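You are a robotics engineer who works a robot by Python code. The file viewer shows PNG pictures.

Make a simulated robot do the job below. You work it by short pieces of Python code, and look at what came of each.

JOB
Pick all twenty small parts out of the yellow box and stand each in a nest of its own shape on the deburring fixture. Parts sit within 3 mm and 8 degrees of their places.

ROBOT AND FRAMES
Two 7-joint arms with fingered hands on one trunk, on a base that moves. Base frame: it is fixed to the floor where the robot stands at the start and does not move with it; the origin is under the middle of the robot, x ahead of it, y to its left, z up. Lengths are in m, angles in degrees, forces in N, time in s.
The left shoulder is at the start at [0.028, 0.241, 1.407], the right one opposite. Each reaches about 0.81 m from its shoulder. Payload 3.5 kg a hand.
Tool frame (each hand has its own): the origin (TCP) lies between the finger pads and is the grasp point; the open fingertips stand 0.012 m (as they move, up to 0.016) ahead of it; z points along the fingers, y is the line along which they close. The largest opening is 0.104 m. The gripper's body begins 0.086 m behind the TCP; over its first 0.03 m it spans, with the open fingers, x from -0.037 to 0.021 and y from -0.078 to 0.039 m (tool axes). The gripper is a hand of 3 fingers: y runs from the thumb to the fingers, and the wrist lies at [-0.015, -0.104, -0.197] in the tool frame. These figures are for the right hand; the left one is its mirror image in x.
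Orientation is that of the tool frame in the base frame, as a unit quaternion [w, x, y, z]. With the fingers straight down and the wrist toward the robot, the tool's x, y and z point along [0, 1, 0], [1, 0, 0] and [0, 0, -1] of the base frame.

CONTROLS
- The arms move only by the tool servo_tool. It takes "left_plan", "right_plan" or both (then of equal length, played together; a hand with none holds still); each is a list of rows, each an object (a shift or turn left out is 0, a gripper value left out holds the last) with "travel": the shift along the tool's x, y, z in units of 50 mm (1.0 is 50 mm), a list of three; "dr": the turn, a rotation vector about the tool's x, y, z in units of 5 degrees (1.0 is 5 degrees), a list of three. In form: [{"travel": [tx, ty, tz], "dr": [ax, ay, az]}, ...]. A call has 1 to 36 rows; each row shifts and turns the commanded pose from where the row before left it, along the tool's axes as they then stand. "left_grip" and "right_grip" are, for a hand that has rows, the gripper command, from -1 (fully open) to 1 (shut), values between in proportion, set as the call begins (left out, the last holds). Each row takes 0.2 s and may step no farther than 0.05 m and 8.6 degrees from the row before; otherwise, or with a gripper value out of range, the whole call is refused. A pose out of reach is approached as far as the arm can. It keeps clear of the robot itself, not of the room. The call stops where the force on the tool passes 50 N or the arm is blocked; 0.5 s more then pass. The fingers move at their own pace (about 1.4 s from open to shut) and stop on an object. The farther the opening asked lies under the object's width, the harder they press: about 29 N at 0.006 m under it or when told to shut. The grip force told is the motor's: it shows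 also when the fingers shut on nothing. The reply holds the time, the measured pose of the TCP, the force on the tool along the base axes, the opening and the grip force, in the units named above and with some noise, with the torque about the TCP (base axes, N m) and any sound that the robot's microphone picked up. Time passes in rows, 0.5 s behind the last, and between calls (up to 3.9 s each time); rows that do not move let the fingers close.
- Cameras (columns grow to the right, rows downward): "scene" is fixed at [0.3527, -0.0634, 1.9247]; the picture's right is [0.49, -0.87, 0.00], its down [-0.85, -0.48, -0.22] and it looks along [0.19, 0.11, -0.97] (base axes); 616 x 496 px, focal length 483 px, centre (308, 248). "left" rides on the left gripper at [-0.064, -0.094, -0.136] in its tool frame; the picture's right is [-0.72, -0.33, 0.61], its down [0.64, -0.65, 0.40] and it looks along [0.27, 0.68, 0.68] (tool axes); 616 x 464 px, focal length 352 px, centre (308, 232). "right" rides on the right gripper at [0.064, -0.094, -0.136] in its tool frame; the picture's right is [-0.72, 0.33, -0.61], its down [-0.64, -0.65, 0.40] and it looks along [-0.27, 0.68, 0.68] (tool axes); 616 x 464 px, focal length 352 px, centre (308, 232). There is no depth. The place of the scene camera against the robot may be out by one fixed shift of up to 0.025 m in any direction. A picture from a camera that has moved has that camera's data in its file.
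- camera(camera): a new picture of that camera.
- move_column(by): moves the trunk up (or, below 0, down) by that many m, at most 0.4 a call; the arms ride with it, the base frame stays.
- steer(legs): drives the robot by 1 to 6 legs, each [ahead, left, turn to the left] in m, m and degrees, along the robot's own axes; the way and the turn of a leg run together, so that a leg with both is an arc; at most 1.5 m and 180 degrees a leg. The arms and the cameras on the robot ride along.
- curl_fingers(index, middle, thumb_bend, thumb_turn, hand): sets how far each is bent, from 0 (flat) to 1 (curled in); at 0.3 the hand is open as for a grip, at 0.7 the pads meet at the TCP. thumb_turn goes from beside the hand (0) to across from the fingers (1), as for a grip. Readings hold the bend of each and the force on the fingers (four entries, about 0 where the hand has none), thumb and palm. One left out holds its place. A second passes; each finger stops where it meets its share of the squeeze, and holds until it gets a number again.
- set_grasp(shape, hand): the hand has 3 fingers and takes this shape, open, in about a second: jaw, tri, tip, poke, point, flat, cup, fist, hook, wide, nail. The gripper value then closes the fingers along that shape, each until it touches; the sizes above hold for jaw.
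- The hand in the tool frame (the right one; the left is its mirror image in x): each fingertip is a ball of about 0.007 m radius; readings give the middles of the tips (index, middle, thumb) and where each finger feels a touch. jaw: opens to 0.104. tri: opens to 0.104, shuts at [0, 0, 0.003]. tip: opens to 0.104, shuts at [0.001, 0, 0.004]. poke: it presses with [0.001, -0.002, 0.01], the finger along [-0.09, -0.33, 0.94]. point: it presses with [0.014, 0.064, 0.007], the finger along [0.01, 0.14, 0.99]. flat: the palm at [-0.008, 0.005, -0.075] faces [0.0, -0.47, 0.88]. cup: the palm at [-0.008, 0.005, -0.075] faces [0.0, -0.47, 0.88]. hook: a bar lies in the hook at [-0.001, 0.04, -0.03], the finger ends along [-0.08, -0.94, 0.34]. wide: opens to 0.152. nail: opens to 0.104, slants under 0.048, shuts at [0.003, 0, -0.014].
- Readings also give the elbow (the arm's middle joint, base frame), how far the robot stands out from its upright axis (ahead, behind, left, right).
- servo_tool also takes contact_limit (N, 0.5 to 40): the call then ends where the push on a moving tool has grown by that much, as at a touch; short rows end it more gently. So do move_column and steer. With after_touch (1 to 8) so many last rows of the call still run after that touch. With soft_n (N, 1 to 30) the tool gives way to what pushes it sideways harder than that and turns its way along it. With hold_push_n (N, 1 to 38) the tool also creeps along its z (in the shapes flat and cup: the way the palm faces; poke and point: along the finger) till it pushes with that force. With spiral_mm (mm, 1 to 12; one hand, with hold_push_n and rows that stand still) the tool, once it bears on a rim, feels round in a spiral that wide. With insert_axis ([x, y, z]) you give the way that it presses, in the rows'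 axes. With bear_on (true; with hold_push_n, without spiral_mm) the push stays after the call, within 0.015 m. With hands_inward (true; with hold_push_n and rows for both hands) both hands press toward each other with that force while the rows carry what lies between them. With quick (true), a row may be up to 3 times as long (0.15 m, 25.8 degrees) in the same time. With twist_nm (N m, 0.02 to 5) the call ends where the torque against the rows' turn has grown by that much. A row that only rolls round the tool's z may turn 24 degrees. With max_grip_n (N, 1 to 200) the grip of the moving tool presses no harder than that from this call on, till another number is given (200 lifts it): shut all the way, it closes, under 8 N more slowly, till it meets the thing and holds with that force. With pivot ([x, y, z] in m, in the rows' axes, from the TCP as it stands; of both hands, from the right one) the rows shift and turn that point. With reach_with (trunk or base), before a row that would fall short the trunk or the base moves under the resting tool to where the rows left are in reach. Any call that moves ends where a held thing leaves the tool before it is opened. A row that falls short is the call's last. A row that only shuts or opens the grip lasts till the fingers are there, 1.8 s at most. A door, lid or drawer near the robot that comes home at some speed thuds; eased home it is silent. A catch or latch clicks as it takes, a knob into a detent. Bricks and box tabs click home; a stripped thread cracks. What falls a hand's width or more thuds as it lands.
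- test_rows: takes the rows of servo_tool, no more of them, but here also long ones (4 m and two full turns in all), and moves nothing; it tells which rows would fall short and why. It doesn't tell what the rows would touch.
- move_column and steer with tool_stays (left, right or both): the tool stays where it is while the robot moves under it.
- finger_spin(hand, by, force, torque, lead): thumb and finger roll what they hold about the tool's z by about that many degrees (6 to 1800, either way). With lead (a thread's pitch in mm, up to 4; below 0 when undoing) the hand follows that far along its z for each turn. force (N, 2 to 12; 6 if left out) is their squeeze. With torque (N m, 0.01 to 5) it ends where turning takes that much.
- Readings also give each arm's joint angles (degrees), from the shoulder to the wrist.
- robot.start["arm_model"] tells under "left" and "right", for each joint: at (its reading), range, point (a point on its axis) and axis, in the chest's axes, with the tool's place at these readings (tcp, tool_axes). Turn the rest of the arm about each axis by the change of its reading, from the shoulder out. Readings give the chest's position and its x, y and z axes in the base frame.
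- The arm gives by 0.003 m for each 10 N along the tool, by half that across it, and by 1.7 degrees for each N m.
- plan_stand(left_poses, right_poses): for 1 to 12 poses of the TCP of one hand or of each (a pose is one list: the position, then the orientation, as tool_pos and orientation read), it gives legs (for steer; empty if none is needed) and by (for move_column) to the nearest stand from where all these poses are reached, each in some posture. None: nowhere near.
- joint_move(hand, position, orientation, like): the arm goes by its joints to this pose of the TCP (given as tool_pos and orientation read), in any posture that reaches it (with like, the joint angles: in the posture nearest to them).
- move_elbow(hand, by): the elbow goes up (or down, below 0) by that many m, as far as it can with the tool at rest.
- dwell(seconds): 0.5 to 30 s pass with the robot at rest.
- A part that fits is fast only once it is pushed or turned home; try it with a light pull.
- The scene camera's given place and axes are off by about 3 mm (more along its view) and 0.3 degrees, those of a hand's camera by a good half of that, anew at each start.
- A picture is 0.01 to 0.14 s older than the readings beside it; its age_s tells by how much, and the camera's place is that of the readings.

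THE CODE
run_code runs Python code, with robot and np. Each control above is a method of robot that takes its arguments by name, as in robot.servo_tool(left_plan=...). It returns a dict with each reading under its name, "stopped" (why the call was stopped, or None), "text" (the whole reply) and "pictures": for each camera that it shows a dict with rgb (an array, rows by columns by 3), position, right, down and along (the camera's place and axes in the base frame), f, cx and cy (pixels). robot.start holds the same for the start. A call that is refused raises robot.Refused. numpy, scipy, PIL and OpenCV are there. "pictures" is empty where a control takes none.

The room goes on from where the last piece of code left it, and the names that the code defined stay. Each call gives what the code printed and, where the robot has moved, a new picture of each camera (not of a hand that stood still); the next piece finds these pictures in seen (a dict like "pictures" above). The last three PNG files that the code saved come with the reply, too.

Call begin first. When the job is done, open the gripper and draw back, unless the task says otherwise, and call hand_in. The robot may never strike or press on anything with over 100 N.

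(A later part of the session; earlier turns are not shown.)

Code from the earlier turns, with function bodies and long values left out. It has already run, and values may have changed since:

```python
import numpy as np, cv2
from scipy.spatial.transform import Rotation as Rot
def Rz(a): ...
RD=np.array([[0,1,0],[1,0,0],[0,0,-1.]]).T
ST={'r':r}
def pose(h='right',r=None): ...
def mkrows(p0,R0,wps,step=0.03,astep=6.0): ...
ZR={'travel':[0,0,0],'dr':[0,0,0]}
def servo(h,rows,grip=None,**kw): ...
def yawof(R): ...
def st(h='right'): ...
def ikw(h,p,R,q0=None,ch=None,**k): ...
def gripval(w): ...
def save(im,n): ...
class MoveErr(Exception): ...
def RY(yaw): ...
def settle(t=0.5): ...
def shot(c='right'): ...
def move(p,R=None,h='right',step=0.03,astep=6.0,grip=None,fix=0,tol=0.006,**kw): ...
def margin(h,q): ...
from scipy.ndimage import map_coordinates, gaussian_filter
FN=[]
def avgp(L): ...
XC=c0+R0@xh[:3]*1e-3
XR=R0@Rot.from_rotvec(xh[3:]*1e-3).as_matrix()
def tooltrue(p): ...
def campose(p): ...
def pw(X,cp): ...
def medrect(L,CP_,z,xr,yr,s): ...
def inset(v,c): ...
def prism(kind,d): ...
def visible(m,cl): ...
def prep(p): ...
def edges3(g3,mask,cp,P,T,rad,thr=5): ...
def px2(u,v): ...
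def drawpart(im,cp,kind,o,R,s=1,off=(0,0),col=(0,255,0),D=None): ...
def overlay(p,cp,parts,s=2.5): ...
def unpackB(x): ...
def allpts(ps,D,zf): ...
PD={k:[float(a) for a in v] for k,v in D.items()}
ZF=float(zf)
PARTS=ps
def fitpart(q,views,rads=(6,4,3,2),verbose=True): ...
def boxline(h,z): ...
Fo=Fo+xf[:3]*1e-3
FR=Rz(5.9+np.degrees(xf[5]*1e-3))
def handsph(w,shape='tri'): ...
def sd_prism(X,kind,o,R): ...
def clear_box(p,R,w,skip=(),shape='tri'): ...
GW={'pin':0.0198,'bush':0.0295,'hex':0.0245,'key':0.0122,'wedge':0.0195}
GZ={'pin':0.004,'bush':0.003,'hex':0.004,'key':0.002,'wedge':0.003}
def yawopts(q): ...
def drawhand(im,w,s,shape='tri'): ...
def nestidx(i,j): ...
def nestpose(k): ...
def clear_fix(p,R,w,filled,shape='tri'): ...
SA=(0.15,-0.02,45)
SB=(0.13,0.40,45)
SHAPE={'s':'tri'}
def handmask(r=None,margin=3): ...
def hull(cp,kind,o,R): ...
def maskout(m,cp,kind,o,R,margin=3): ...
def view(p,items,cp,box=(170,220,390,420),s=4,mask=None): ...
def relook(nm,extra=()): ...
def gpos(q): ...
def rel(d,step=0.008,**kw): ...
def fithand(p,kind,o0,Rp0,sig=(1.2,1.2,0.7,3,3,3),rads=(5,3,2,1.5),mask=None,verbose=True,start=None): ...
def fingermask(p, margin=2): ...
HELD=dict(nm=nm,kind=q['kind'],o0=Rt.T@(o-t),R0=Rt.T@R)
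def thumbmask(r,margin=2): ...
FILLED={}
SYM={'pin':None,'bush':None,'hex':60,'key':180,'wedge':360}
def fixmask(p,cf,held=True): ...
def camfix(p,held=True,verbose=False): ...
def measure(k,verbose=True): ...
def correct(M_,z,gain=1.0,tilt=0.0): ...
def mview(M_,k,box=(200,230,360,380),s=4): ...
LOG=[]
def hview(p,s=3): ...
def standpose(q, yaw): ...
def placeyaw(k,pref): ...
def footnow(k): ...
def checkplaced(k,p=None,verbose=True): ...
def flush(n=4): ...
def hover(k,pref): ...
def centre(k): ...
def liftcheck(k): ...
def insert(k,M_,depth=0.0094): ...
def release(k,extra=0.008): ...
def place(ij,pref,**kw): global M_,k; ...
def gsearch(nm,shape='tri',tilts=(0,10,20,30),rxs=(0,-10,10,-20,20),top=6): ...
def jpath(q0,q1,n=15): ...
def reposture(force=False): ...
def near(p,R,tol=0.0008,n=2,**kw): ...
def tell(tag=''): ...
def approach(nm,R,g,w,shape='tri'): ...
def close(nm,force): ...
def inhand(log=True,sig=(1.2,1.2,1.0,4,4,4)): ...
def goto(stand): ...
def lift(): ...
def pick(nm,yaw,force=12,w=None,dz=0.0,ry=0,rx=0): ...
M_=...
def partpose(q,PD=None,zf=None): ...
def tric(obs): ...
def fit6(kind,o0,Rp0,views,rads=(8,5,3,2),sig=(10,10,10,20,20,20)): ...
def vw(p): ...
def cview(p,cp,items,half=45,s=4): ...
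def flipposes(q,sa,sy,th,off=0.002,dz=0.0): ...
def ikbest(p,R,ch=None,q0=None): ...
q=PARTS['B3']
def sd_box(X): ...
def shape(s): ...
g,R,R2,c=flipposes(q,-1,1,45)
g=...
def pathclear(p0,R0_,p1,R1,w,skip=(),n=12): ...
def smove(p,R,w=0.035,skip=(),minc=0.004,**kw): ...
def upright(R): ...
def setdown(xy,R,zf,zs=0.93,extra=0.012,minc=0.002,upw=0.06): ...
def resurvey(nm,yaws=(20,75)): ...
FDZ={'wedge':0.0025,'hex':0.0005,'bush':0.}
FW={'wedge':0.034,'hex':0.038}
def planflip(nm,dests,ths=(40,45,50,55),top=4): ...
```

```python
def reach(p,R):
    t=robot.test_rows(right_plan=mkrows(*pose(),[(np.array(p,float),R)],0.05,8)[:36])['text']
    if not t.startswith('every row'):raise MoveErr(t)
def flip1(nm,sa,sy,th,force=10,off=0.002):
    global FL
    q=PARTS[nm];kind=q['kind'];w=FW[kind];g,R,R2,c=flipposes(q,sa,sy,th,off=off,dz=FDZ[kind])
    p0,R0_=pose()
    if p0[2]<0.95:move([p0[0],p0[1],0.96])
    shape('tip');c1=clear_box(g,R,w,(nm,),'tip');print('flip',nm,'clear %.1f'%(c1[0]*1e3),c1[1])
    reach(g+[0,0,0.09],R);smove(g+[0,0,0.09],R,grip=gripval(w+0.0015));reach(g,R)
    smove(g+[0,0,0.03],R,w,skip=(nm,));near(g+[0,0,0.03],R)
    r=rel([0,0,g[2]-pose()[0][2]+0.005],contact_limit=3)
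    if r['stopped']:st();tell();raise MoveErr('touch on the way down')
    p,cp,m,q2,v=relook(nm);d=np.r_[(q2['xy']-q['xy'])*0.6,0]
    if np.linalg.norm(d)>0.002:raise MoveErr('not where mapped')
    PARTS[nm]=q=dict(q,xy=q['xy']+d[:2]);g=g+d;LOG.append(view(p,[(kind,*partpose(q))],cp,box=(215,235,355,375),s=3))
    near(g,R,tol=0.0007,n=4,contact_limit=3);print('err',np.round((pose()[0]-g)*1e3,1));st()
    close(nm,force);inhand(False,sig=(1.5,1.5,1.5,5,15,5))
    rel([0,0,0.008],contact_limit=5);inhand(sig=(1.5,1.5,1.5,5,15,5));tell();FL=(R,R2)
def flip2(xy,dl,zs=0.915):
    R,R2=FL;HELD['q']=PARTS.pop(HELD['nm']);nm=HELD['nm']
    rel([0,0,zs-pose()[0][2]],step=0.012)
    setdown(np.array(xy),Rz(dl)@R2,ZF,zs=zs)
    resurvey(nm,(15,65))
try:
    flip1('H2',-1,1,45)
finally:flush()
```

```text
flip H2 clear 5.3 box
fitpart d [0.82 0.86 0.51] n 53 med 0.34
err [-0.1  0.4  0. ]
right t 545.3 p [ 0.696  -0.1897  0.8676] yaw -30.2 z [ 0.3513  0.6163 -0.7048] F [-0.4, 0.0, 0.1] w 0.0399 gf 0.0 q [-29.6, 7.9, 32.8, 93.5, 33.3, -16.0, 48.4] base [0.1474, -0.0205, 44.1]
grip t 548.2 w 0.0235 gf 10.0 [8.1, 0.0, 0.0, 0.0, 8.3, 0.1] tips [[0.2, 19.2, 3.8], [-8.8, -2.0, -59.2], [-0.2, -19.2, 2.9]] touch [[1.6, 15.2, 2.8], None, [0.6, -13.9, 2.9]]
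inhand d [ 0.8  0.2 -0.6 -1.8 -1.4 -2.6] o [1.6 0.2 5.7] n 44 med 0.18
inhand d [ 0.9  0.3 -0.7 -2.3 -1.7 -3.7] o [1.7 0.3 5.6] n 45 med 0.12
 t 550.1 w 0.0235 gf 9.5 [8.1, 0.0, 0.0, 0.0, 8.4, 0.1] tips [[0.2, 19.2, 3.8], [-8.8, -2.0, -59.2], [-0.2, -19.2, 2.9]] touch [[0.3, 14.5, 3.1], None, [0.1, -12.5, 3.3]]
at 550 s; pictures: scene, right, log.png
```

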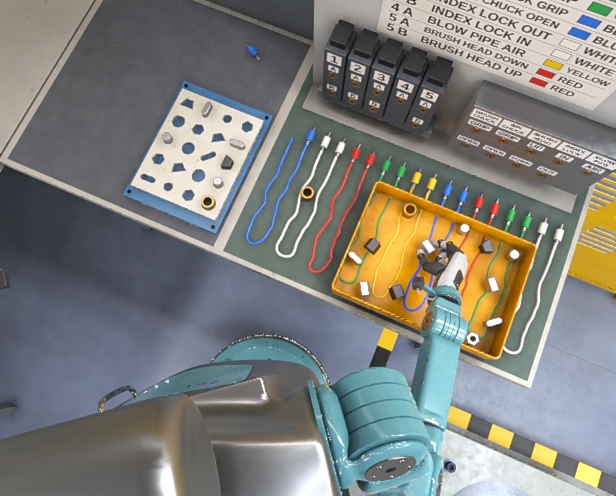

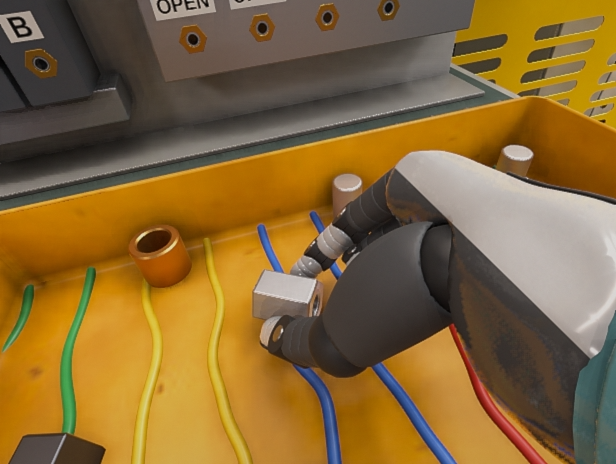

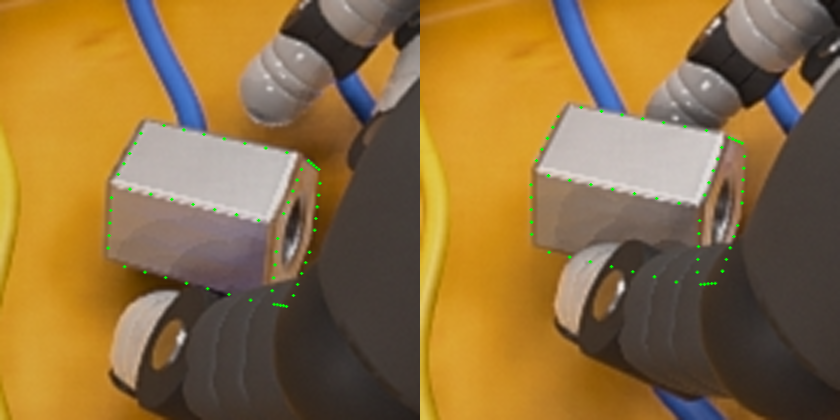

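```python
try:
    flip2((0.64,-0.25),30)
finally:flush()
```

```text
inhand d [ 3.2  0.8 -1.9 -7.8 -2.9 -8.2] o [4.  0.8 4.4] n 45 med 0.26
lean to take out 3.2
set clear 10.4 box
STOPPED: stopped in row 7 (right hand): the force on the tool changed by as much as was asked; the commanded pose now lies on the row's line, as far along as the tool got
down to 0.3 F [0.2, -0.8, 0.0]
open t 562.5 w 0.0345 gf 0.1 [0.1, 0.0, 0.1, 0.0, 0.1, 0.0] tips [[-0.3, 24.9, 3.9], [-8.9, -3.8, -47.7], [-0.2, -25.9, 2.5]] touch []
fitpart d [0.14 1.24 2.55] n 133 med 0.48
H2 {'kind': 'hex', 'xy': array([ 0.6392, -0.2499]), 'ang': np.float64(-166.48629043912447), 'lying': False, 'zf': 0.8520915086519425}
at 572 s; pictures: scene, right, log.png
```

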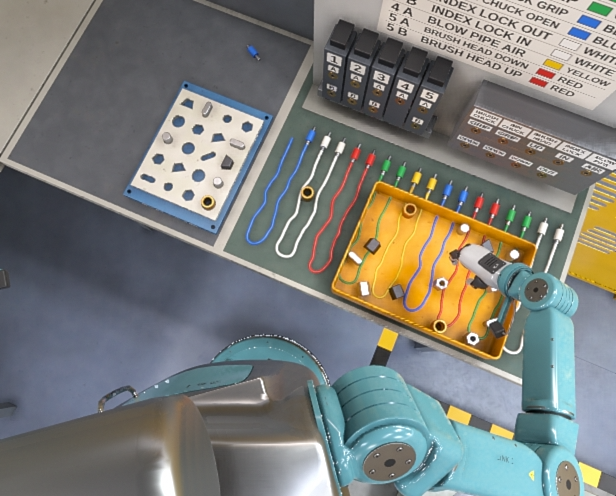

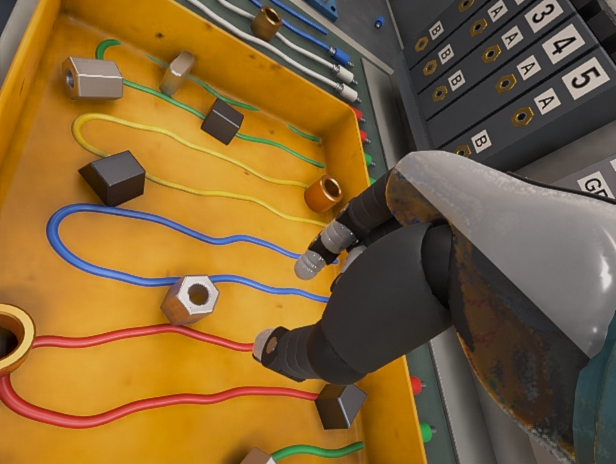

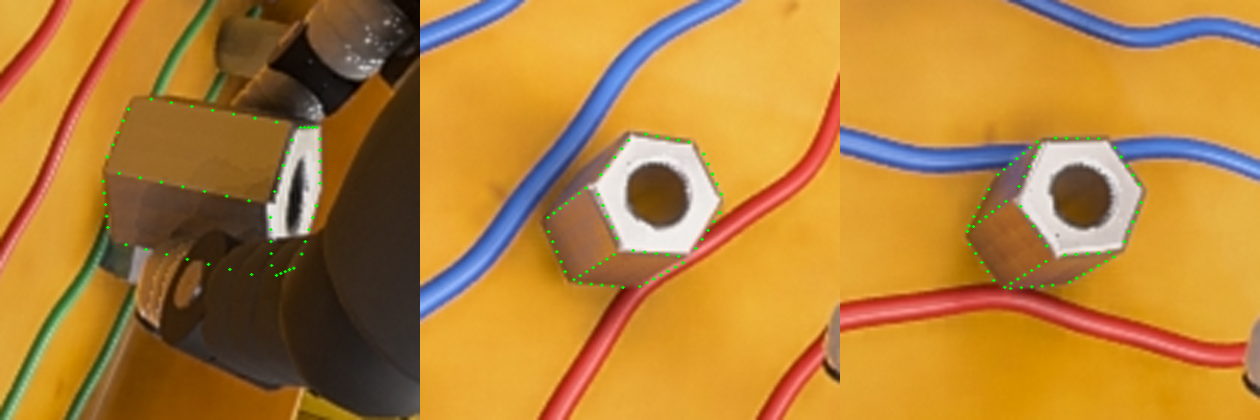

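```python
def bestyaw(k,filled):
    n=FN[k];o,Rn=nestpose(k);p=o+[0,0,PD[n['kind']][-1]/2000-GZ[n['kind']]+0.001]
    ys=[y for y in yawopts(dict(kind=n['kind'],ang=n['ang']+5.72)) if -30<y<112]
    if n['kind'] in('pin','bush'):ys=np.arange(-14,112,5.)
    return max((min(clear_fix(p,RY(y),GW[n['kind']]+0.005,filled)[0],0.012)-abs(y-50)*1e-5,y) for y in ys)
order=[(0,3),(2,2),(4,0),(0,0),(1,2),(3,1),(1,1),(4,2),(3,0),(1,0),(2,1),(3,2),(4,1),(0,2)]
f=list(FILLED)
for ij in order:
    k=nestidx(*ij);c,y=bestyaw(k,f);print(ij,FN[k]['kind'],'%.1f at %.0f'%(c*1e3,y));f.append(k)
try:
    shape('tri');pick('H2',PARTS['H2']['ang']+210);k=nestidx(0,3);M_=hover(k,50);tell();insert(k,M_);release(k)
finally:flush()
```

```text
(0, 3) hex 12.0 at 51
(2, 2) key 12.0 at 51
(4, 0) key 11.6 at 6
(0, 0) wedge 11.6 at 6
(1, 2) wedge 9.3 at 36
(3, 1) wedge 11.9 at 36
(1, 1) hex 6.7 at 81
(4, 2) hex 11.9 at 36
(3, 0) hex 6.7 at 81
(1, 0) bush 9.7 at 61
(2, 1) bush 7.9 at 51
(3, 2) bush 5.9 at 56
(4, 1) pin 6.0 at 61
(0, 2) pin 12.0 at 51
approach H2 yaw 44 clear 14.8 box
fitpart d [0.21 0.44 2.58] n 44 med 0.22
at grasp, err mm [-0.5 -0.9 -0.6] open 0.0356
grip t 584.7 w 0.0202 gf 8.3 [4.3, 3.7, 0.1, 0.0, 8.2, 0.1] tips [[9.0, 15.9, 3.2], [-8.8, 16.0, 4.2], [-0.1, -19.1, 2.7]] touch [[8.6, 10.8, 3.9], [-6.3, 12.2, 3.9], [-0.2, -13.0, 3.3]]
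inhand d [ 0.9  0.3  0.7  3.3  1.5 -7.4] o [ 1.5  0.5 11.7] n 42 med 0.30
place (0, 3) yaw 43.5 clear 17.9 (1, 3)
foot mm [-1.49 -3.58 52.21] yaw -5.6 tilt [2.9 2.3] | cam corr [0.  0.4 0.1] o [ 0.3 -0.3 11.1] F [-0.2  0.3 -0.9]
foot mm [ 0.49  0.37 27.58] yaw -0.3 tilt [2.9 1.8] | cam corr [-0.4  0.1  0.2] o [ 0.4 -0.4 11.1] F [-0.  -0.3 -0.8]
centred after 5 [ 0.13 -0.19  3.52] yaw 1.2 tilt [ 2.2 -1.4] o [ 1.  -0.  11.2]
 t 610.8 w 0.0179 gf 12.6 [9.1, 1.4, 0.1, 0.0, 9.6, 0.0] tips [[8.8, 17.0, 4.1], [-8.0, 12.7, 4.3], [-0.4, -15.9, 1.5]] touch [[7.1, 13.1, 4.0], [-4.4, 8.9, 3.4], [0.5, -11.6, 3.6]]
STOPPED: stopped in row 3 (right hand): the force on the tool changed by as much as was asked; the commanded pose now lies on the row's line, as far along as the tool got
  foot [ 0.1 -0.3  2.8] F [0.1 0.3 0.9] [9.7, 1.0, 0.1, 0.0, 10.1, 0.1]
Traceback (most recent call last):
  File "code63", line 12, in <module>
    shape('tri');pick('H2',PARTS['H2']['ang']+210);k=nestidx(0,3);M_=hover(k,50);tell();insert(k,M_);release(k)
                                                                                        ~~~~~~^^^^^^
  File "code46", line 30, in insert
    if (r['stopped'] and e[2]>-0.002) or F[2]>1.5:LOG.append(mview(M2,k,box=(215,235,355,375),s=3));raise MoveErr('met the rim')
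                                                                                                    ^^^^^^^^^^^^^^^^^^^^^^^^^^^^
MoveErr: met the rim
at 612 s; pictures: scene, right, left, log.png
```

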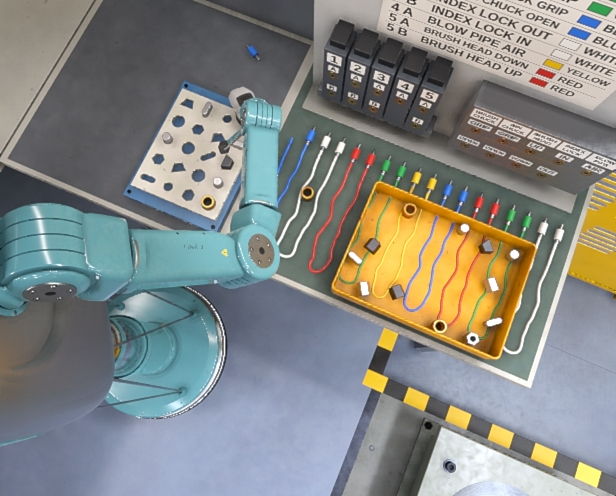

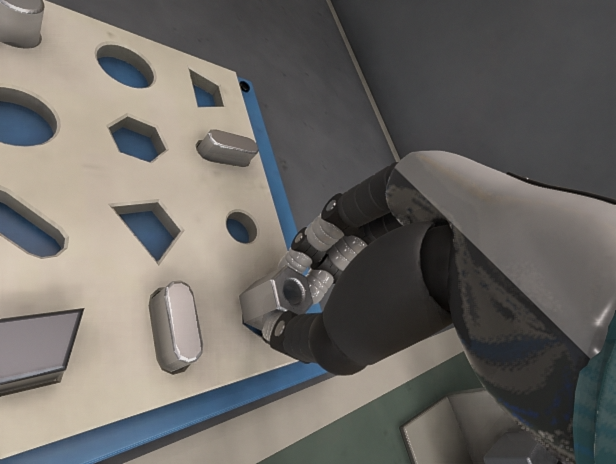

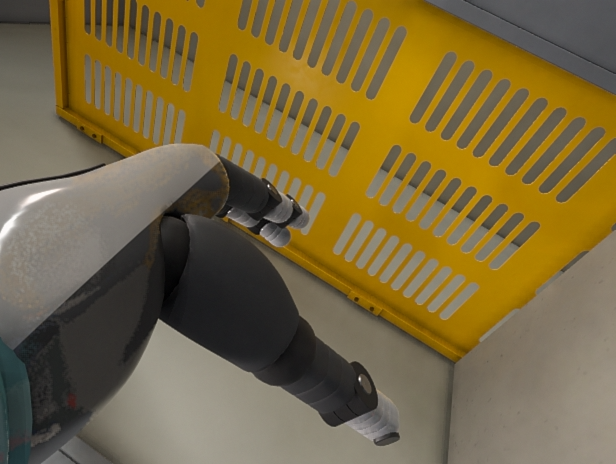

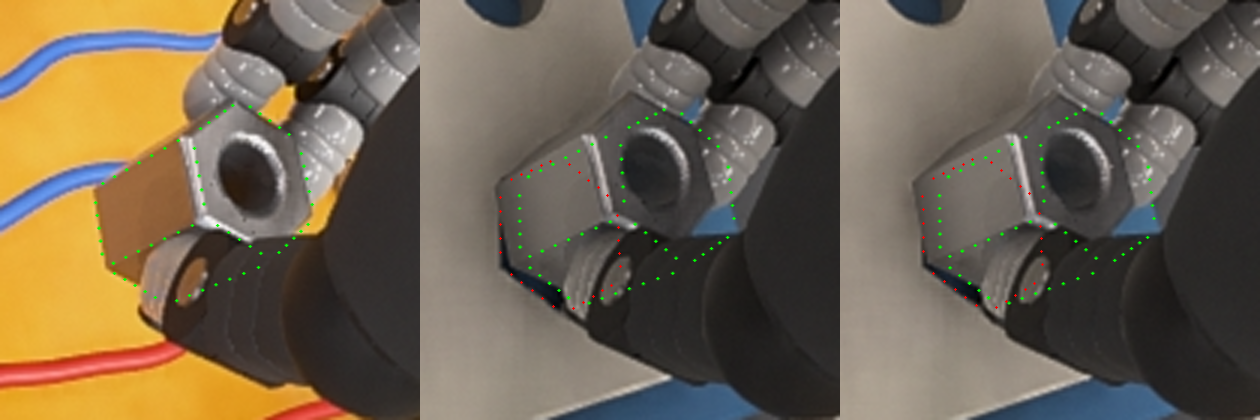

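```python
def gradims(p):
    g=np.stack([gaussian_filter(np.sqrt(p['rgb'][...,k].astype(float)+4)*22,0.7) for k in range(3)],-1)
    return np.gradient(g,axis=1),np.gradient(g,axis=0)
def escore(G_,mask,cp,m,o,R):
    vi=visible(m,R.T@(cp[0]-o))[0];P=m[0][vi]@R.T+o;uv=pw(P,cp);t=pw(P+1e-4*(m[1][vi]@R.T),cp)-uv;t/=np.linalg.norm(t,axis=1)[:,None]+1e-12
    i=np.clip(np.round(uv[:,1]).astype(int),0,463);j=np.clip(np.round(uv[:,0]).astype(int),0,615);ok=mask[i,j]>0
    gx,gy=G_[0][i,j],G_[1][i,j];a=np.linalg.norm(gx*t[:,1:2]-gy*t[:,0:1],axis=1);b=np.linalg.norm(gx*t[:,0:1]+gy*t[:,1:2],axis=1)
    return np.clip(a-b,0,14)[ok].sum()/(ok.sum()+3)
def trackhand(p,wide=True,verbose=True):
    kind=HELD['kind'];m=prism(kind,PD[kind]);G_=gradims(p);mask=thumbmask(p['r']);cp=(XC,XR);o1,R1=HELD['o'],HELD['R']
    C=[]
    for dx in (np.arange(-6,6.1,1) if wide else (-2,-1,0,1,2)):
        for dy in (np.arange(-3,3.1,1) if wide else (-1,0,1)):
            for a in ((np.arange(-24,25,6) if wide else (-6,0,6)) if SYM[kind] else (0,)):
                o=o1+[dx*1e-3,dy*1e-3,0];R=R1@Rz(a);C.append((escore(G_,mask,cp,m,o,R),o,R))
    C.sort(key=lambda c:-c[0]);F=[]
    for s_,o,R in [(0,o1,R1)]+C[:5]:
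        ax=HELD['R0'][:,2];v=np.cross(R[:,2],ax);Rp=Rot.from_rotvec(v).as_matrix()@R   # prior: axis as at the pick, height as at the pick
        op=o+ax*((HELD['o0']-o)@ax)
        o2,R2_=fithand(p,kind,op,Rp,sig=(1.6,1.6,0.7,3,3,6),rads=(3,2,1.5),mask=mask,verbose=False,start=(o,R))
        F.append((escore(G_,mask,cp,m,o2,R2_),o2,R2_))
    best=max(range(len(F)),key=lambda i:F[i][0]+(0.4 if i==0 else 0));s_,o,R=F[best]
    if verbose:print('track score %.1f'%s_,'o',np.round(o*1e3,1),'rot since pick',np.round(np.degrees(Rot.from_matrix(R@HELD['R0'].T).as_rotvec()),1),'w',p['r']['right_width'],p['r']['right_finger forces'])
    HELD['o'],HELD['R'],HELD['score']=o,R,s_
p=shot();tell();trackhand(p);save(view(p,[('hex',HELD['o'],HELD['R'])],(XC,XR),box=(215,235,355,375),s=6),'a.png')
```

```text
t 613.0 w 0.0183 gf 11.8 [9.7, 1.1, 0.1, 0.1, 10.1, 0.1] tips [[8.8, 17.0, 4.1], [-8.0, 12.7, 4.3], [0.0, -15.3, 3.0]] touch [[6.6, 12.5, 3.8], [-3.7, 8.8, 2.9], [1.0, -11.0, 3.3]]
track score 11.2 o [ 5.8 -0.7 11.3] rot since pick [  2.1   2.4 -12.9] w 0.0183 [9.7, 1.1, 0.1, 0.1, 10.1, 0.1]
at 613 s; pictures: scene, a.png
```

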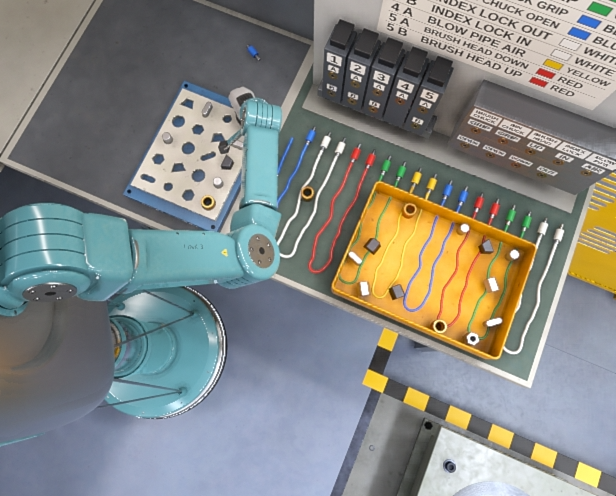

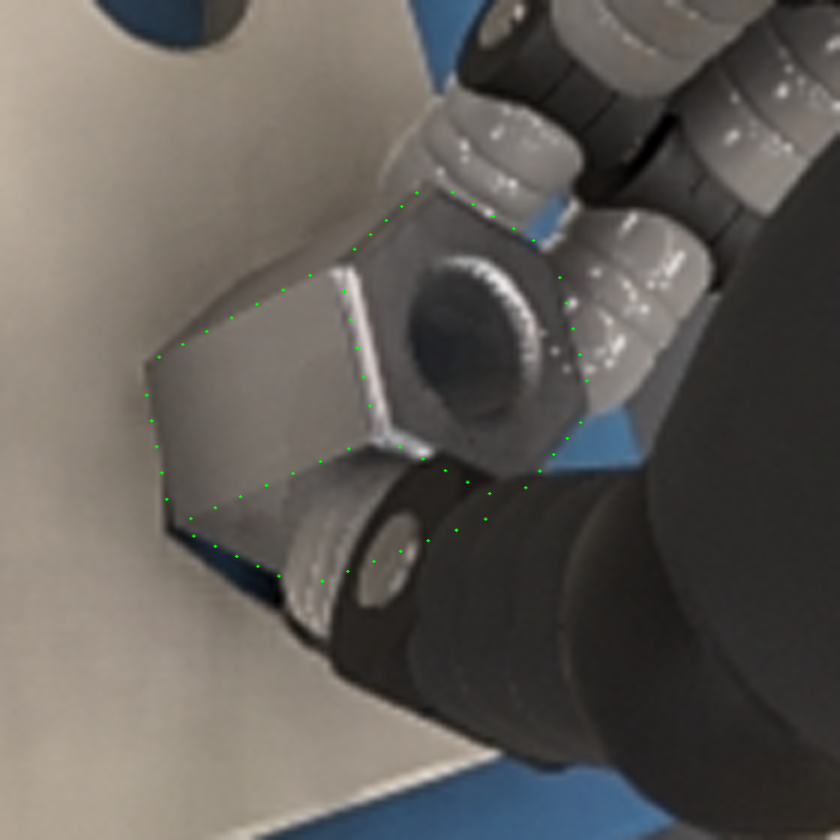

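```python
ZH=0.0055
def measure(k,verbose=True,wide=False):
    p=shot();kind=HELD['kind'];s0=HELD.get('score',0)
    trackhand(p,wide=wide,verbose=False)
    if not wide and HELD['score']<0.75*s0:trackhand(p,wide=True,verbose=False)
    cf=camfix(p,verbose=False);Rt=cf[1]@XR.T;t=cf[0]-Rt@XC
    o=t+Rt@HELD['o'];R=Rt@HELD['R'];n=FN[k];up=R[:,2]*np.sign(R[2,2])
    foot=o-up*PD[kind][-1]/2000
    dy=0. if SYM[kind] is None else (np.degrees(np.arctan2(R[1,0],R[0,0]))-n['ang']+SYM[kind]/2)%SYM[kind]-SYM[kind]/2
    e=foot-np.r_[n['xy'],0];c,_=campose(p)
    if verbose:print('foot mm',np.round(e*1e3,1),'yaw %.1f'%dy,'tilt',np.round(np.degrees(up[:2]),1),'| cam corr',np.round((Fo+FR@cf[0]-c)*1e3,1),'o',np.round(HELD['o']*1e3,1),'score %.1f'%HELD['score'],p['r']['right_finger forces'])
    return dict(p=p,cf=cf,e=e,dy=dy,up=up,foot=foot,t=t,Rt=Rt,o=o,R=R)
def centre(k,verbose=False):
    for i in range(6):
        M_=measure(k,verbose)
        if np.linalg.norm(M_['e'][:2])<0.0004 and abs(M_['dy'])<1.2:break
        if i<5:correct(M_,ZH,gain=0.9)
    print('centred after',i,np.round(M_['e']*1e3,2),'yaw %.1f'%M_['dy'],'tilt',np.round(np.degrees(M_['up'][:2]),1),'o',np.round(HELD['o']*1e3,1),'score %.1f'%HELD['score'],ST['r']['right_finger forces'])
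    LOG.append(mview(M_,k,box=(215,235,355,375),s=3));return M_
def hover(k,pref):
    assert FN[k]['kind']==HELD['kind'] and k not in FILLED
    goto(SB);on,Rn=nestpose(k);R=pose()[1];R,_=upright(R)
    if SYM[HELD['kind']]:
        Rw=R@HELD['R'];d=FN[k]['ang']+yawof(FR@RD)-np.degrees(np.arctan2(Rw[1,0],Rw[0,0]));s=SYM[HELD['kind']]
        y=yawof(R)+d;y=pref+(y-pref+s/2)%s-s/2
    else:y=pref
    R=Rz(y-yawof(R))@R
    c=clear_fix(on-R@HELD['o'],R,GW[HELD['kind']]+0.005,FILLED,SHAPE['s']);print('place',FN[k]['id'],'yaw %.1f'%y,'clear %.1f'%(c[0]*1e3),c[1])
    if c[0]<0.0005:raise MoveErr('no room')
    move(on+[0,0,0.055]-R@HELD['o'],R,step=0.025)
    M_=measure(k,wide=True);correct(M_,0.027)
    M_=measure(k);correct(M_,0.010,tilt=0.7 if np.degrees(np.linalg.norm(M_['up'][:2]))>1.5 else 0)
    M_=measure(k,False);correct(M_,ZH)
    return centre(k)
def inhand(log=True,sig=(1.2,1.2,1.0,4,4,4),track=False):
    p=shot()
    if track:trackhand(p)
    else:HELD['o'],HELD['R']=fithand(p,HELD['kind'],HELD['o0'],HELD['R0'],sig=sig,mask=thumbmask(p['r']),start=(HELD['o'],HELD['R']))
    if log:LOG.append(hview(p))
def lift():
    r=rel([0,0,0.03],contact_limit=5)
    if r['stopped']:st();tell();raise MoveErr('touch on the way up')
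    rel([0,0,0.958-pose()[0][2]],step=0.015);inhand(track=True);HELD['q']=PARTS.pop(HELD['nm'])
try:
    rel([0,0,0.004]);M_=centre(k,True)
    if np.linalg.norm(M_['e'][:2])<0.0007:insert(k,M_);release(k,extra=0.011)
finally:flush()
```

```text
foot mm [-3.7  2.4  5.8] yaw 13.8 tilt [-0.  -0.1] | cam corr [-0.2 -0.9 -0. ] o [ 5.9 -0.8 11.3] score 10.8 [9.6, 1.0, 0.0, 0.0, 10.1, 0.0]
foot mm [0.1 0.6 6.4] yaw 0.7 tilt [-0.6 -0.4] | cam corr [-0.2 -0.7  0.1] o [ 5.9 -0.9 11.2] score 10.9 [9.8, 1.0, 0.1, 0.0, 10.0, 0.0]
foot mm [ 0.5 -0.3  6. ] yaw 0.2 tilt [-0.6 -0.4] | cam corr [-0.9 -0.   0.2] o [ 5.9 -0.9 11.1] score 10.9 [9.8, 0.9, 0.0, 0.0, 10.0, 0.1]
foot mm [-1.1  0.7  5.3] yaw 1.5 tilt [0.2 0.2] | cam corr [-0.2 -0.4  0.7] o [ 6.4 -0.7 11.1] score 10.6 [8.2, 0.8, 0.0, 0.1, 8.8, 0.1]
foot mm [-0.3  0.2  4.5] yaw 1.2 tilt [0.2 0.2] | cam corr [-0.8 -0.1 -0. ] o [ 6.6 -0.8 11.2] score 10.4 [9.0, 0.9, 0.1, 0.0, 9.3, 0.1]
foot mm [0.1 0.  6. ] yaw 0.4 tilt [0.3 0.2] | cam corr [-0.  -0.2  0.5] o [ 6.6 -0.8 11.2] score 10.5 [9.0, 0.8, 0.0, 0.0, 9.2, 0.0]
centred after 5 [0.09 0.03 6.  ] yaw 0.4 tilt [0.3 0.2] o [ 6.6 -0.8 11.2] score 10.5 [9.0, 0.8, 0.0, 0.0, 9.2, 0.0]
STOPPED: stopped in row 5 (right hand): the force on the tool changed by as much as was asked; the commanded pose now lies on the row's line, as far along as the tool got
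  foot [-0.3 -0.1  0.8] F [-0.6 -0.4 -0.9] [9.3, 0.5, 0.1, 0.1, 10.3, 0.0]
Traceback (most recent call last):
  File "code65", line 47, in <module>
    if np.linalg.norm(M_['e'][:2])<0.0007:insert(k,M_);release(k,extra=0.011)
                                          ~~~~~~^^^^^^
  File "code46", line 30, in insert
    if (r['stopped'] and e[2]>-0.002) or F[2]>1.5:LOG.append(mview(M2,k,box=(215,235,355,375),s=3));raise MoveErr('met the rim')
                                                                                                    ^^^^^^^^^^^^^^^^^^^^^^^^^^^^
MoveErr: met the rim
at 623 s; pictures: scene, right, log.png
```

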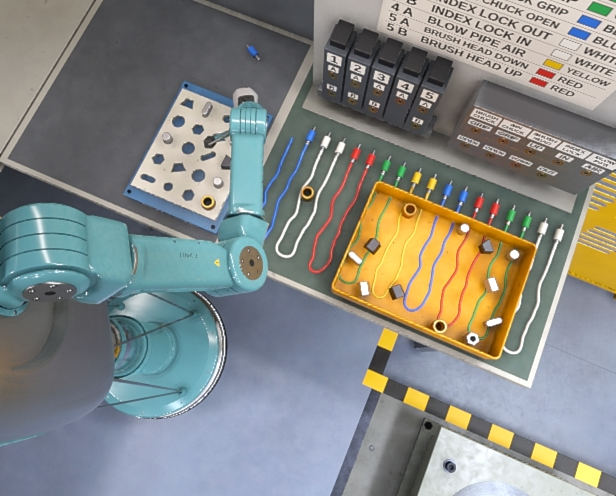

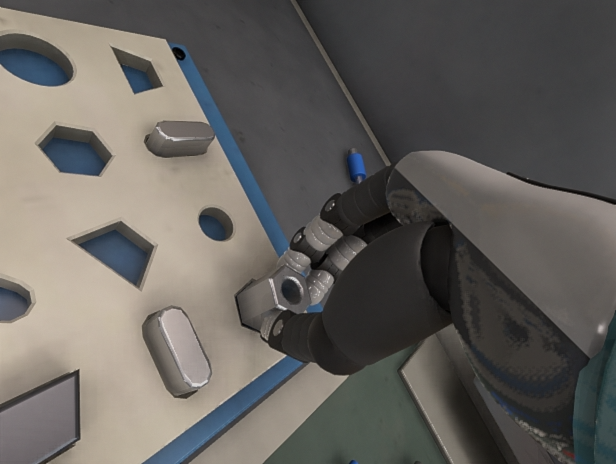

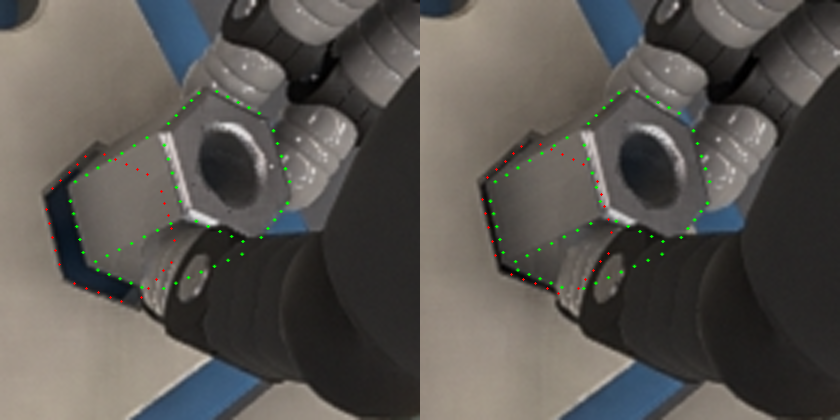

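```python
def insert(k,M_,depth=0.0094):
    zt=max(-depth,0.0178-HELD['o'][2]-PD[HELD['kind']][-1]/2000) if abs(M_['Rt'][2,2])>0.985 else -0.005
    e=M_['e'];tries=0;pat=[(0,0),(1,0),(-1,0),(0,1),(0,-1),(1,1),(-1,-1),(1,-1),(-1,1)]
    while True:
        r=rel([0,0,max(zt,-0.003 if e[2]>-0.001 else zt)-e[2]],step=0.0015,contact_limit=2.8);e,F,M2=footnow(k)
        if e[2]<zt+0.0015 or (r['stopped'] and e[2]<-0.0065):break
        if r['stopped'] or F[2]>1.5:
            tries+=1
            if tries>len(pat):LOG.append(mview(M2,k,box=(215,235,355,375),s=3));raise MoveErr('met the rim')
            if e[2]>-0.002:
                rel([0,0,0.003-e[2]+0.002]);Mx=measure(k);Mx['e']=Mx['e']-np.r_[np.array(pat[tries-1])*0.0007,0];correct(Mx,0.0035);e,F,M2=footnow(k)
            else:
                d=np.r_[F[:2],0];rel(0.0004*d/max(np.linalg.norm(d),0.5)+[0,0,0.0005]);e,F,M2=footnow(k)
    LOG.append(mview(M2,k,box=(215,235,355,375),s=3))
try:
    M_['e']=np.array([-0.0003,-0.0001,0.0008]);insert(k,M_);release(k,extra=0.012)
finally:flush()
```

```text
foot [-0.5 -0.2 -2.8] F [-0.7 -0.4 -0.6] [9.5, 0.6, 0.1, 0.1, 10.2, 0.1]
  foot [-0.7 -0.1 -8.3] F [-0.4  0.3 -0.6] [8.9, 1.6, 0.0, 0.0, 10.1, 0.1]
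  open 0.0317 [0.0, 0.0, 0.0, 0.0, 0.0, 0.1] None
placed (0, 3) hex offset mm,deg [-0.4 -0.2  0.3 -0.8] n 37 med 0.24
at 630 s; pictures: scene, right, log.png
```

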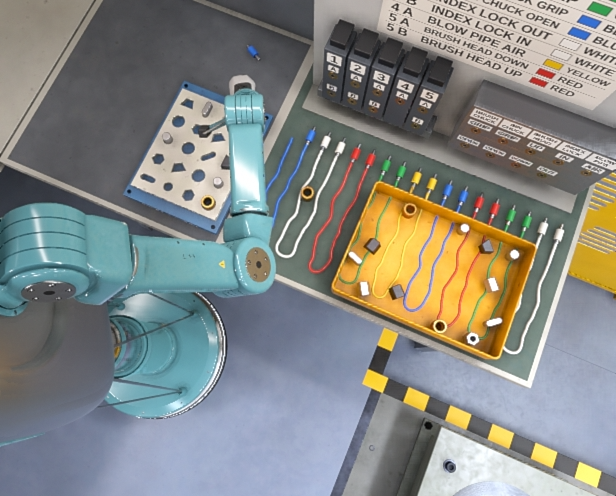

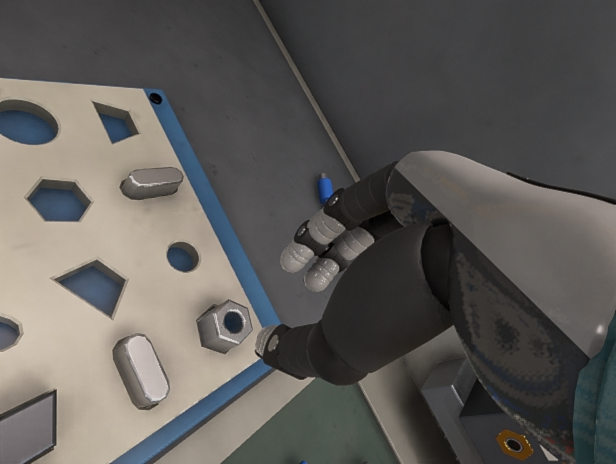

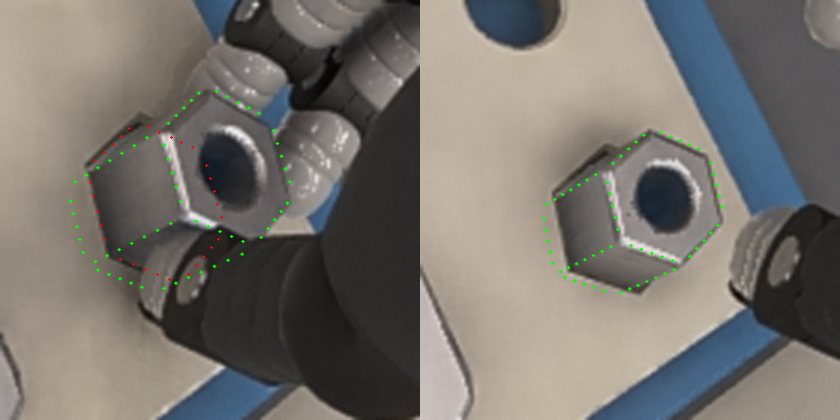

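```python
try:
    reposture();goto(SA)
    o=planflip('W3',[(0.64,-0.25),(0.66,-0.2)],ths=(35,40,45),top=5)
    flip1('W3',1,1,40,force=8)
    settle(1.5);inhand(sig=(1.5,1.5,1.5,5,15,5));tell()
finally:flush()
```

```text
W3 73 (1, 1, 40, (0.66, -0.2), -30) yaw 79->49 c 4.7 8.5 [ 15.  43. -13.  40. 105. -81. -67.] [-33.   2.  20. 106. -38. -25.  -2.]
W3 65 (1, 1, 35, (0.66, -0.2), -30) yaw 79->49 c 4.7 8.6 [  7.  45. -10.  52. 104. -75. -64.] [-32.  -3.  22. 103. -52. -21.   4.]
W3 65 (1, 1, 45, (0.66, -0.2), -30) yaw 79->49 c 4.7 8.5 [ 28.  39. -18.  16. 103. -89. -76.] [-35.   6.  19. 108. -26. -27.  -6.]
W3 64 (1, 1, 40, (0.64, -0.25), -30) yaw 79->49 c 4.7 8.5 [ 15.  43. -13.  40. 105. -81. -67.] [-38.  -2.  28. 106. -27. -15. -14.]
W3 61 (1, 1, 45, (0.64, -0.25), -30) yaw 79->49 c 4.7 8.5 [ 28.  39. -18.  16. 103. -89. -76.] [-40.   2.  27. 108. -15. -19. -18.]
flip W3 clear 4.7 box
fitpart d [-1.15  0.95  0.82] n 44 med 0.23
err [ 0.5 -0.3  0. ]
right t 647.7 p [ 0.6496 -0.0802  0.8672] yaw 78.7 z [-0.6299  0.1262 -0.7664] F [0.5, 0.8, 0.3] w 0.0352 gf 0.2 q [13.6, 38.7, -0.9, 40.5, 93.5, -85.1, -66.2] base [0.1444, -0.0206, 45.3]
grip t 650.6 w 0.0212 gf 8.2 [6.4, 0.0, 0.0, 0.0, 6.9, 0.0] tips [[1.0, 16.3, 4.2], [-9.3, -3.4, -57.4], [-0.4, -19.2, 2.3]] touch [[0.4, 10.5, 5.4], None, [-0.7, -12.5, 4.5]]
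inhand d [ 0.3 -0.5 -0.1 -1.4 -2.6 -1.7] o [ 0.6 -0.3  8.7] n 42 med 0.23
inhand d [ 0.   0.7 -0.1 -2.   1.2 -4.2] o [0.3 0.9 8.7] n 16 med 0.11
 t 652.4 w 0.0195 gf 8.4 [4.7, 0.1, 0.0, 0.0, 4.9, 0.0] tips [[1.6, 13.9, 3.3], [-9.1, -3.1, -58.0], [1.0, -15.7, 1.7]] touch [[0.5, 8.9, 4.3], None, [-0.2, -10.1, 3.9]]
inhand d [-0.5  0.6 -0.7 -0.1  4.3  0.8] o [-0.2  0.8  8.2] n 12 med 0.28
 t 654.4 w 0.0162 gf 8.3 [7.1, 0.1, 0.0, 0.0, 7.1, 0.1] tips [[0.0, 12.8, 3.7], [-9.1, -3.1, -58.0], [0.4, -14.9, 1.7]] touch [[-1.2, 8.9, 5.6], None, [0.1, -10.4, 3.7]]
at 654 s; pictures: scene, right, left, log.png
```

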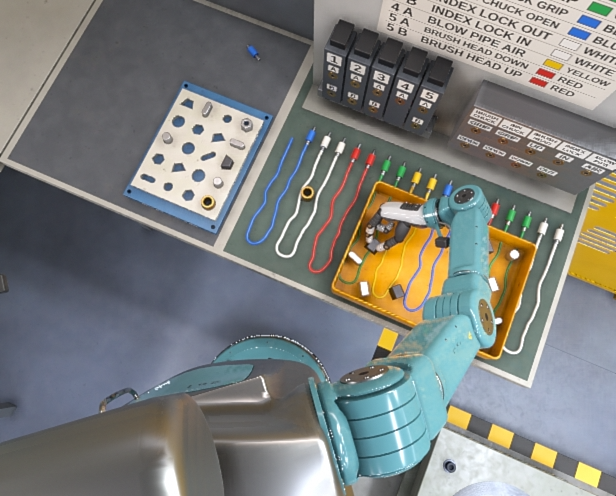

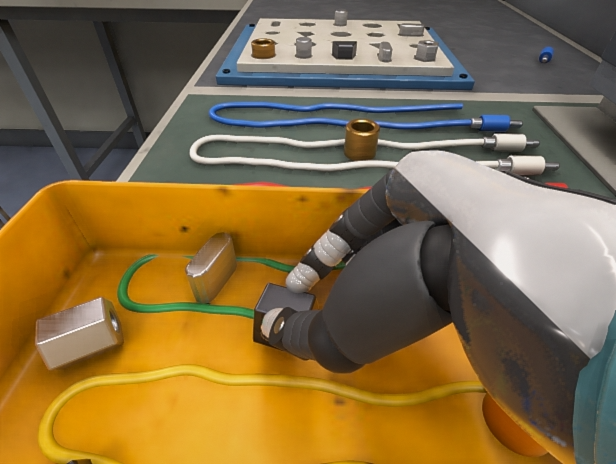

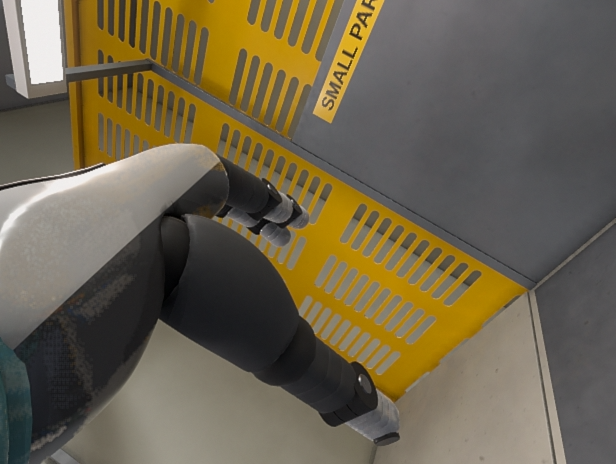

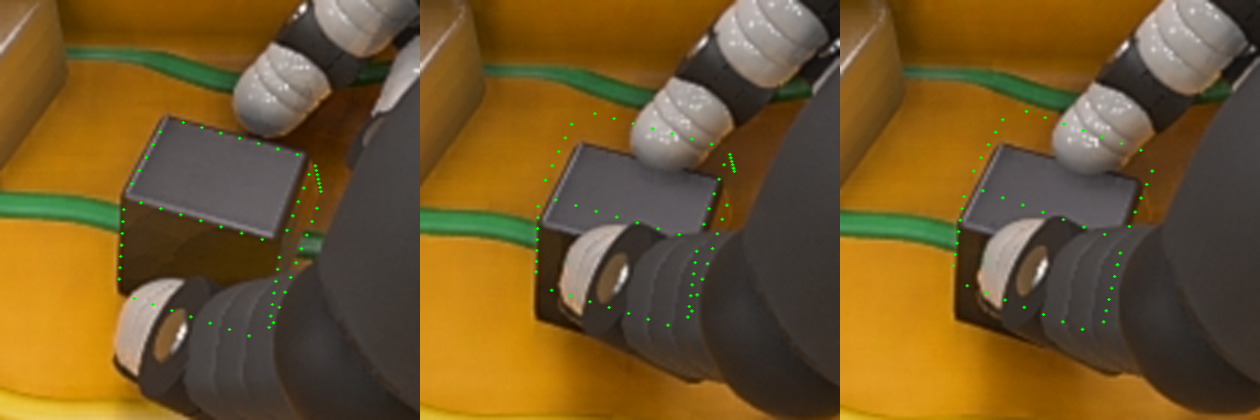

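```python
servo('right',[ZR]*5,gripval(0.036));tell();HELD.clear();rel([0,0,0.03],contact_limit=3);rel([0,0,0.06],step=0.02)
BETA=np.arctan((PD['wedge'][1]-PD['wedge'][2])/2/PD['wedge'][0]);UP=np.array([0,0,1.])
_pp=partpose
def partpose(q,PD=None,zf=None):
    if q['lying']=='side':
        d=globals()['PD']['wedge'];z=Rz(q['ang'])@[1,0,0];x=np.cos(BETA)*np.cross(UP,z)-np.sin(BETA)*UP
        return np.r_[q['xy'],q.get('zf',ZF)+(d[1]+d[2])/4000*np.cos(BETA)],np.array([x,np.cross(z,x),z]).T
    return _pp(q,PD,zf)
def rollposes(q,sa,sy,th,tot):
    a=Rz(q['ang']+90)@[sa,0,0];t=np.radians(th);z=-(np.cos(t)*UP+np.sin(t)*a);y=sy*np.cross(UP,a);R=np.array([np.cross(y,z),y,z]).T
    c=partpose(q)[0]+[0,0,0.0015];Q=Rot.from_rotvec(np.cross(a,UP)*np.radians(tot)).as_matrix()
    return c-R@[0,0,0.0038],R,Q@R,c
def standposes(q,sa,th,du=0.0045,off=0.003):
    o,Rp=partpose(q);y=Rp[:,0];a=sa*Rp[:,2];u=Rp[:,1]*np.sign(Rp[2,1]);t=np.radians(th)
    z=-(np.cos(t)*u+np.sin(t)*a);R=np.array([np.cross(y,z),y,z]).T;c=o+du*u+off*a
    yh=np.r_[y[:2],0];yh/=np.linalg.norm(yh);Q=np.array([yh,UP,np.cross(yh,UP)]).T@np.array([y,a,np.cross(y,a)])
    return c-R@[0,0,0.0038],R,Q@R,c
def planpair(nm,cands,w,dests,zset,dls=(-60,-40,-20,0,20,40,60),top=4,yr=(-50,100)):
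    out=[]
    for key,(g,R,R2,c) in cands.items():
        if not -75<yawof(R)<140:continue
        c1=clear_box(g,R,w,(nm,),'tip')
        if c1[0]<0.0015:continue
        i1=ikbest(g,R)
        if i1[0]<3:continue
        for xy in dests:
            for dl in dls:
                R3=Rz(dl)@R2;g2=np.r_[xy,ZF+zset]-R3@[0,0,0.0038]
                if not yr[0]<yawof(R3)<yr[1]:continue
                c2=clear_box(g2,R3,w+0.002,(nm,),'tip')
                if c2[0]<0.003:continue
                q2,e=ikw('right',g2,R3,i1[1],it=40)
                if e>1e-3:continue
                m2=min(margin('right',q2),25);sing=min(abs(i1[1][5]),abs(q2[5]),30)*(i1[1][5]*q2[5]>0)
                out.append((min(c1[0],0.005)*3e3+min(c2[0],0.006)*2e3+i1[0]+m2+0.4*sing-abs(dl)*0.06,key,xy,dl,'yaw %.0f->%.0f'%(yawof(R),yawof(R3)),'c %.1f %s %.1f'%(c1[0]*1e3,c1[1],c2[0]*1e3),np.round(i1[1]),np.round(q2)))
    out.sort(key=lambda x:-x[0])
    for o in out[:top]:print(nm,round(o[0]),*o[1:])
    return out
try:resurvey('W3',(50,10))
finally:flush()
for nm in('W3','W4'):
    q=PARTS[nm];planpair(nm,{(sa,sy,th):rollposes(q,sa,sy,th,102) for sa in(1,-1) for sy in(1,-1) for th in(45,52,58)},0.036,[(0.65,-0.22),(0.66,-0.26)],0.0125)
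for ang in(-60,-40,-20,0,20):
    PARTS['T']=dict(kind='wedge',xy=np.array([0.65,-0.22]),ang=ang,lying='side');print('narrow dir',ang+90)
    planpair('T',{(sa,th):standposes(PARTS['T'],sa,th) for sa in(1,-1) for th in(35,45)},0.028,[(0.65,-0.22)],0.017,top=1);del PARTS['T']
```

```text
t 656.5 w 0.0377 gf 0.0 [0.0, 0.1, 0.1, 0.1, 0.1, 0.0] tips [[0.2, 25.2, 4.8], [-9.2, -4.1, -48.7], [-0.2, -25.8, 3.0]] touch []
fitpart d [ 0.93 -1.34  0.51] n 124 med 0.39
W3 {'kind': 'wedge', 'xy': array([ 0.6457, -0.0804]), 'ang': np.float64(-10.75190844828313), 'lying': True}
W3 75 (-1, 1, 45) (0.66, -0.26) -20 yaw -11->-31 c 3.7 box 5.1 [-33.  13.  17.  98.  33. -13.  47.] [  8.   3.  28.  69. -64. -89.  37.]
W3 71 (-1, 1, 52) (0.66, -0.26) 0 yaw -11->-11 c 3.8 box 5.0 [-35.  21.  10.  93.  46.   1.  45.] [-10.   5.  18.  90. -52. -79.  32.]
W3 70 (-1, 1, 45) (0.65, -0.22) 60 yaw -11->49 c 3.7 box 5.1 [-33.  13.  17.  98.  33. -13.  47.] [-35.  -1.  20. 102. -65. -20.  19.]
W3 70 (-1, 1, 52) (0.66, -0.26) -20 yaw -11->-31 c 3.8 box 5.0 [-35.  21.  10.  93.  46.   1.  45.] [  4.   3.  27.  77. -57. -89.  37.]
W4 81 (-1, 1, 58) (0.65, -0.22) 40 yaw 48->88 c 3.8 box 5.0 [-16.  37.  17.  45. 119. -82. -60.] [ -38.    8.   39.   97.   89.  -38. -135.]
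W4 80 (-1, 1, 52) (0.65, -0.22) 40 yaw 48->88 c 3.8 box 5.0 [-23.  36.  20.  57. 117. -75. -58.] [ -34.    2.   44.   95.   92.  -41. -148.]
W4 80 (-1, 1, 58) (0.66, -0.26) -60 yaw 48->-12 c 3.8 box 5.0 [-16.  37.  17.  45. 119. -82. -60.] [-15.  19.   7.  94. -35. -87.  43.]
W4 80 (-1, 1, 52) (0.66, -0.26) -60 yaw 48->-12 c 3.8 box 5.0 [-23.  36.  20.  57. 117. -75. -58.] [-11.  13.  10.  89. -44. -86.  38.]
narrow dir 30
T 79 (-1, 35) (0.65, -0.22) 0 yaw 30->30 c 1.8 box 7.3 [-26.  47.  -8. 109.  -0. -73.  30.] [-15.  38.  27.  36. 121. -77. -58.]
narrow dir 50
T 78 (-1, 35) (0.65, -0.22) -20 yaw 50->30 c 1.8 box 7.3 [-36.  48.  -4. 112.  -3. -58.  17.] [-15.  38.  27.  36. 121. -78. -58.]
narrow dir 70
T 72 (1, 35) (0.65, -0.22) -20 yaw 70->50 c 1.8 box 9.6 [ -3.  55.  -6.  51. 101. -76. -54.] [-36.  -0.  21. 104. -55. -19.   9.]
narrow dir 90
T 74 (1, 35) (0.65, -0.22) -40 yaw 90->50 c 1.8 box 9.6 [ 10.  55. -22.  45.  98. -83. -67.] [-37.   2.  19. 104. -57. -22.  14.]
narrow dir 110
T 76 (1, 35) (0.65, -0.22) -60 yaw 110->50 c 1.8 box 9.6 [ 19.  54. -34.  45.  93. -87. -78.] [-40.  36. -11. 104. -57. -54.  47.]
at 665 s; pictures: scene, right, log.png
```

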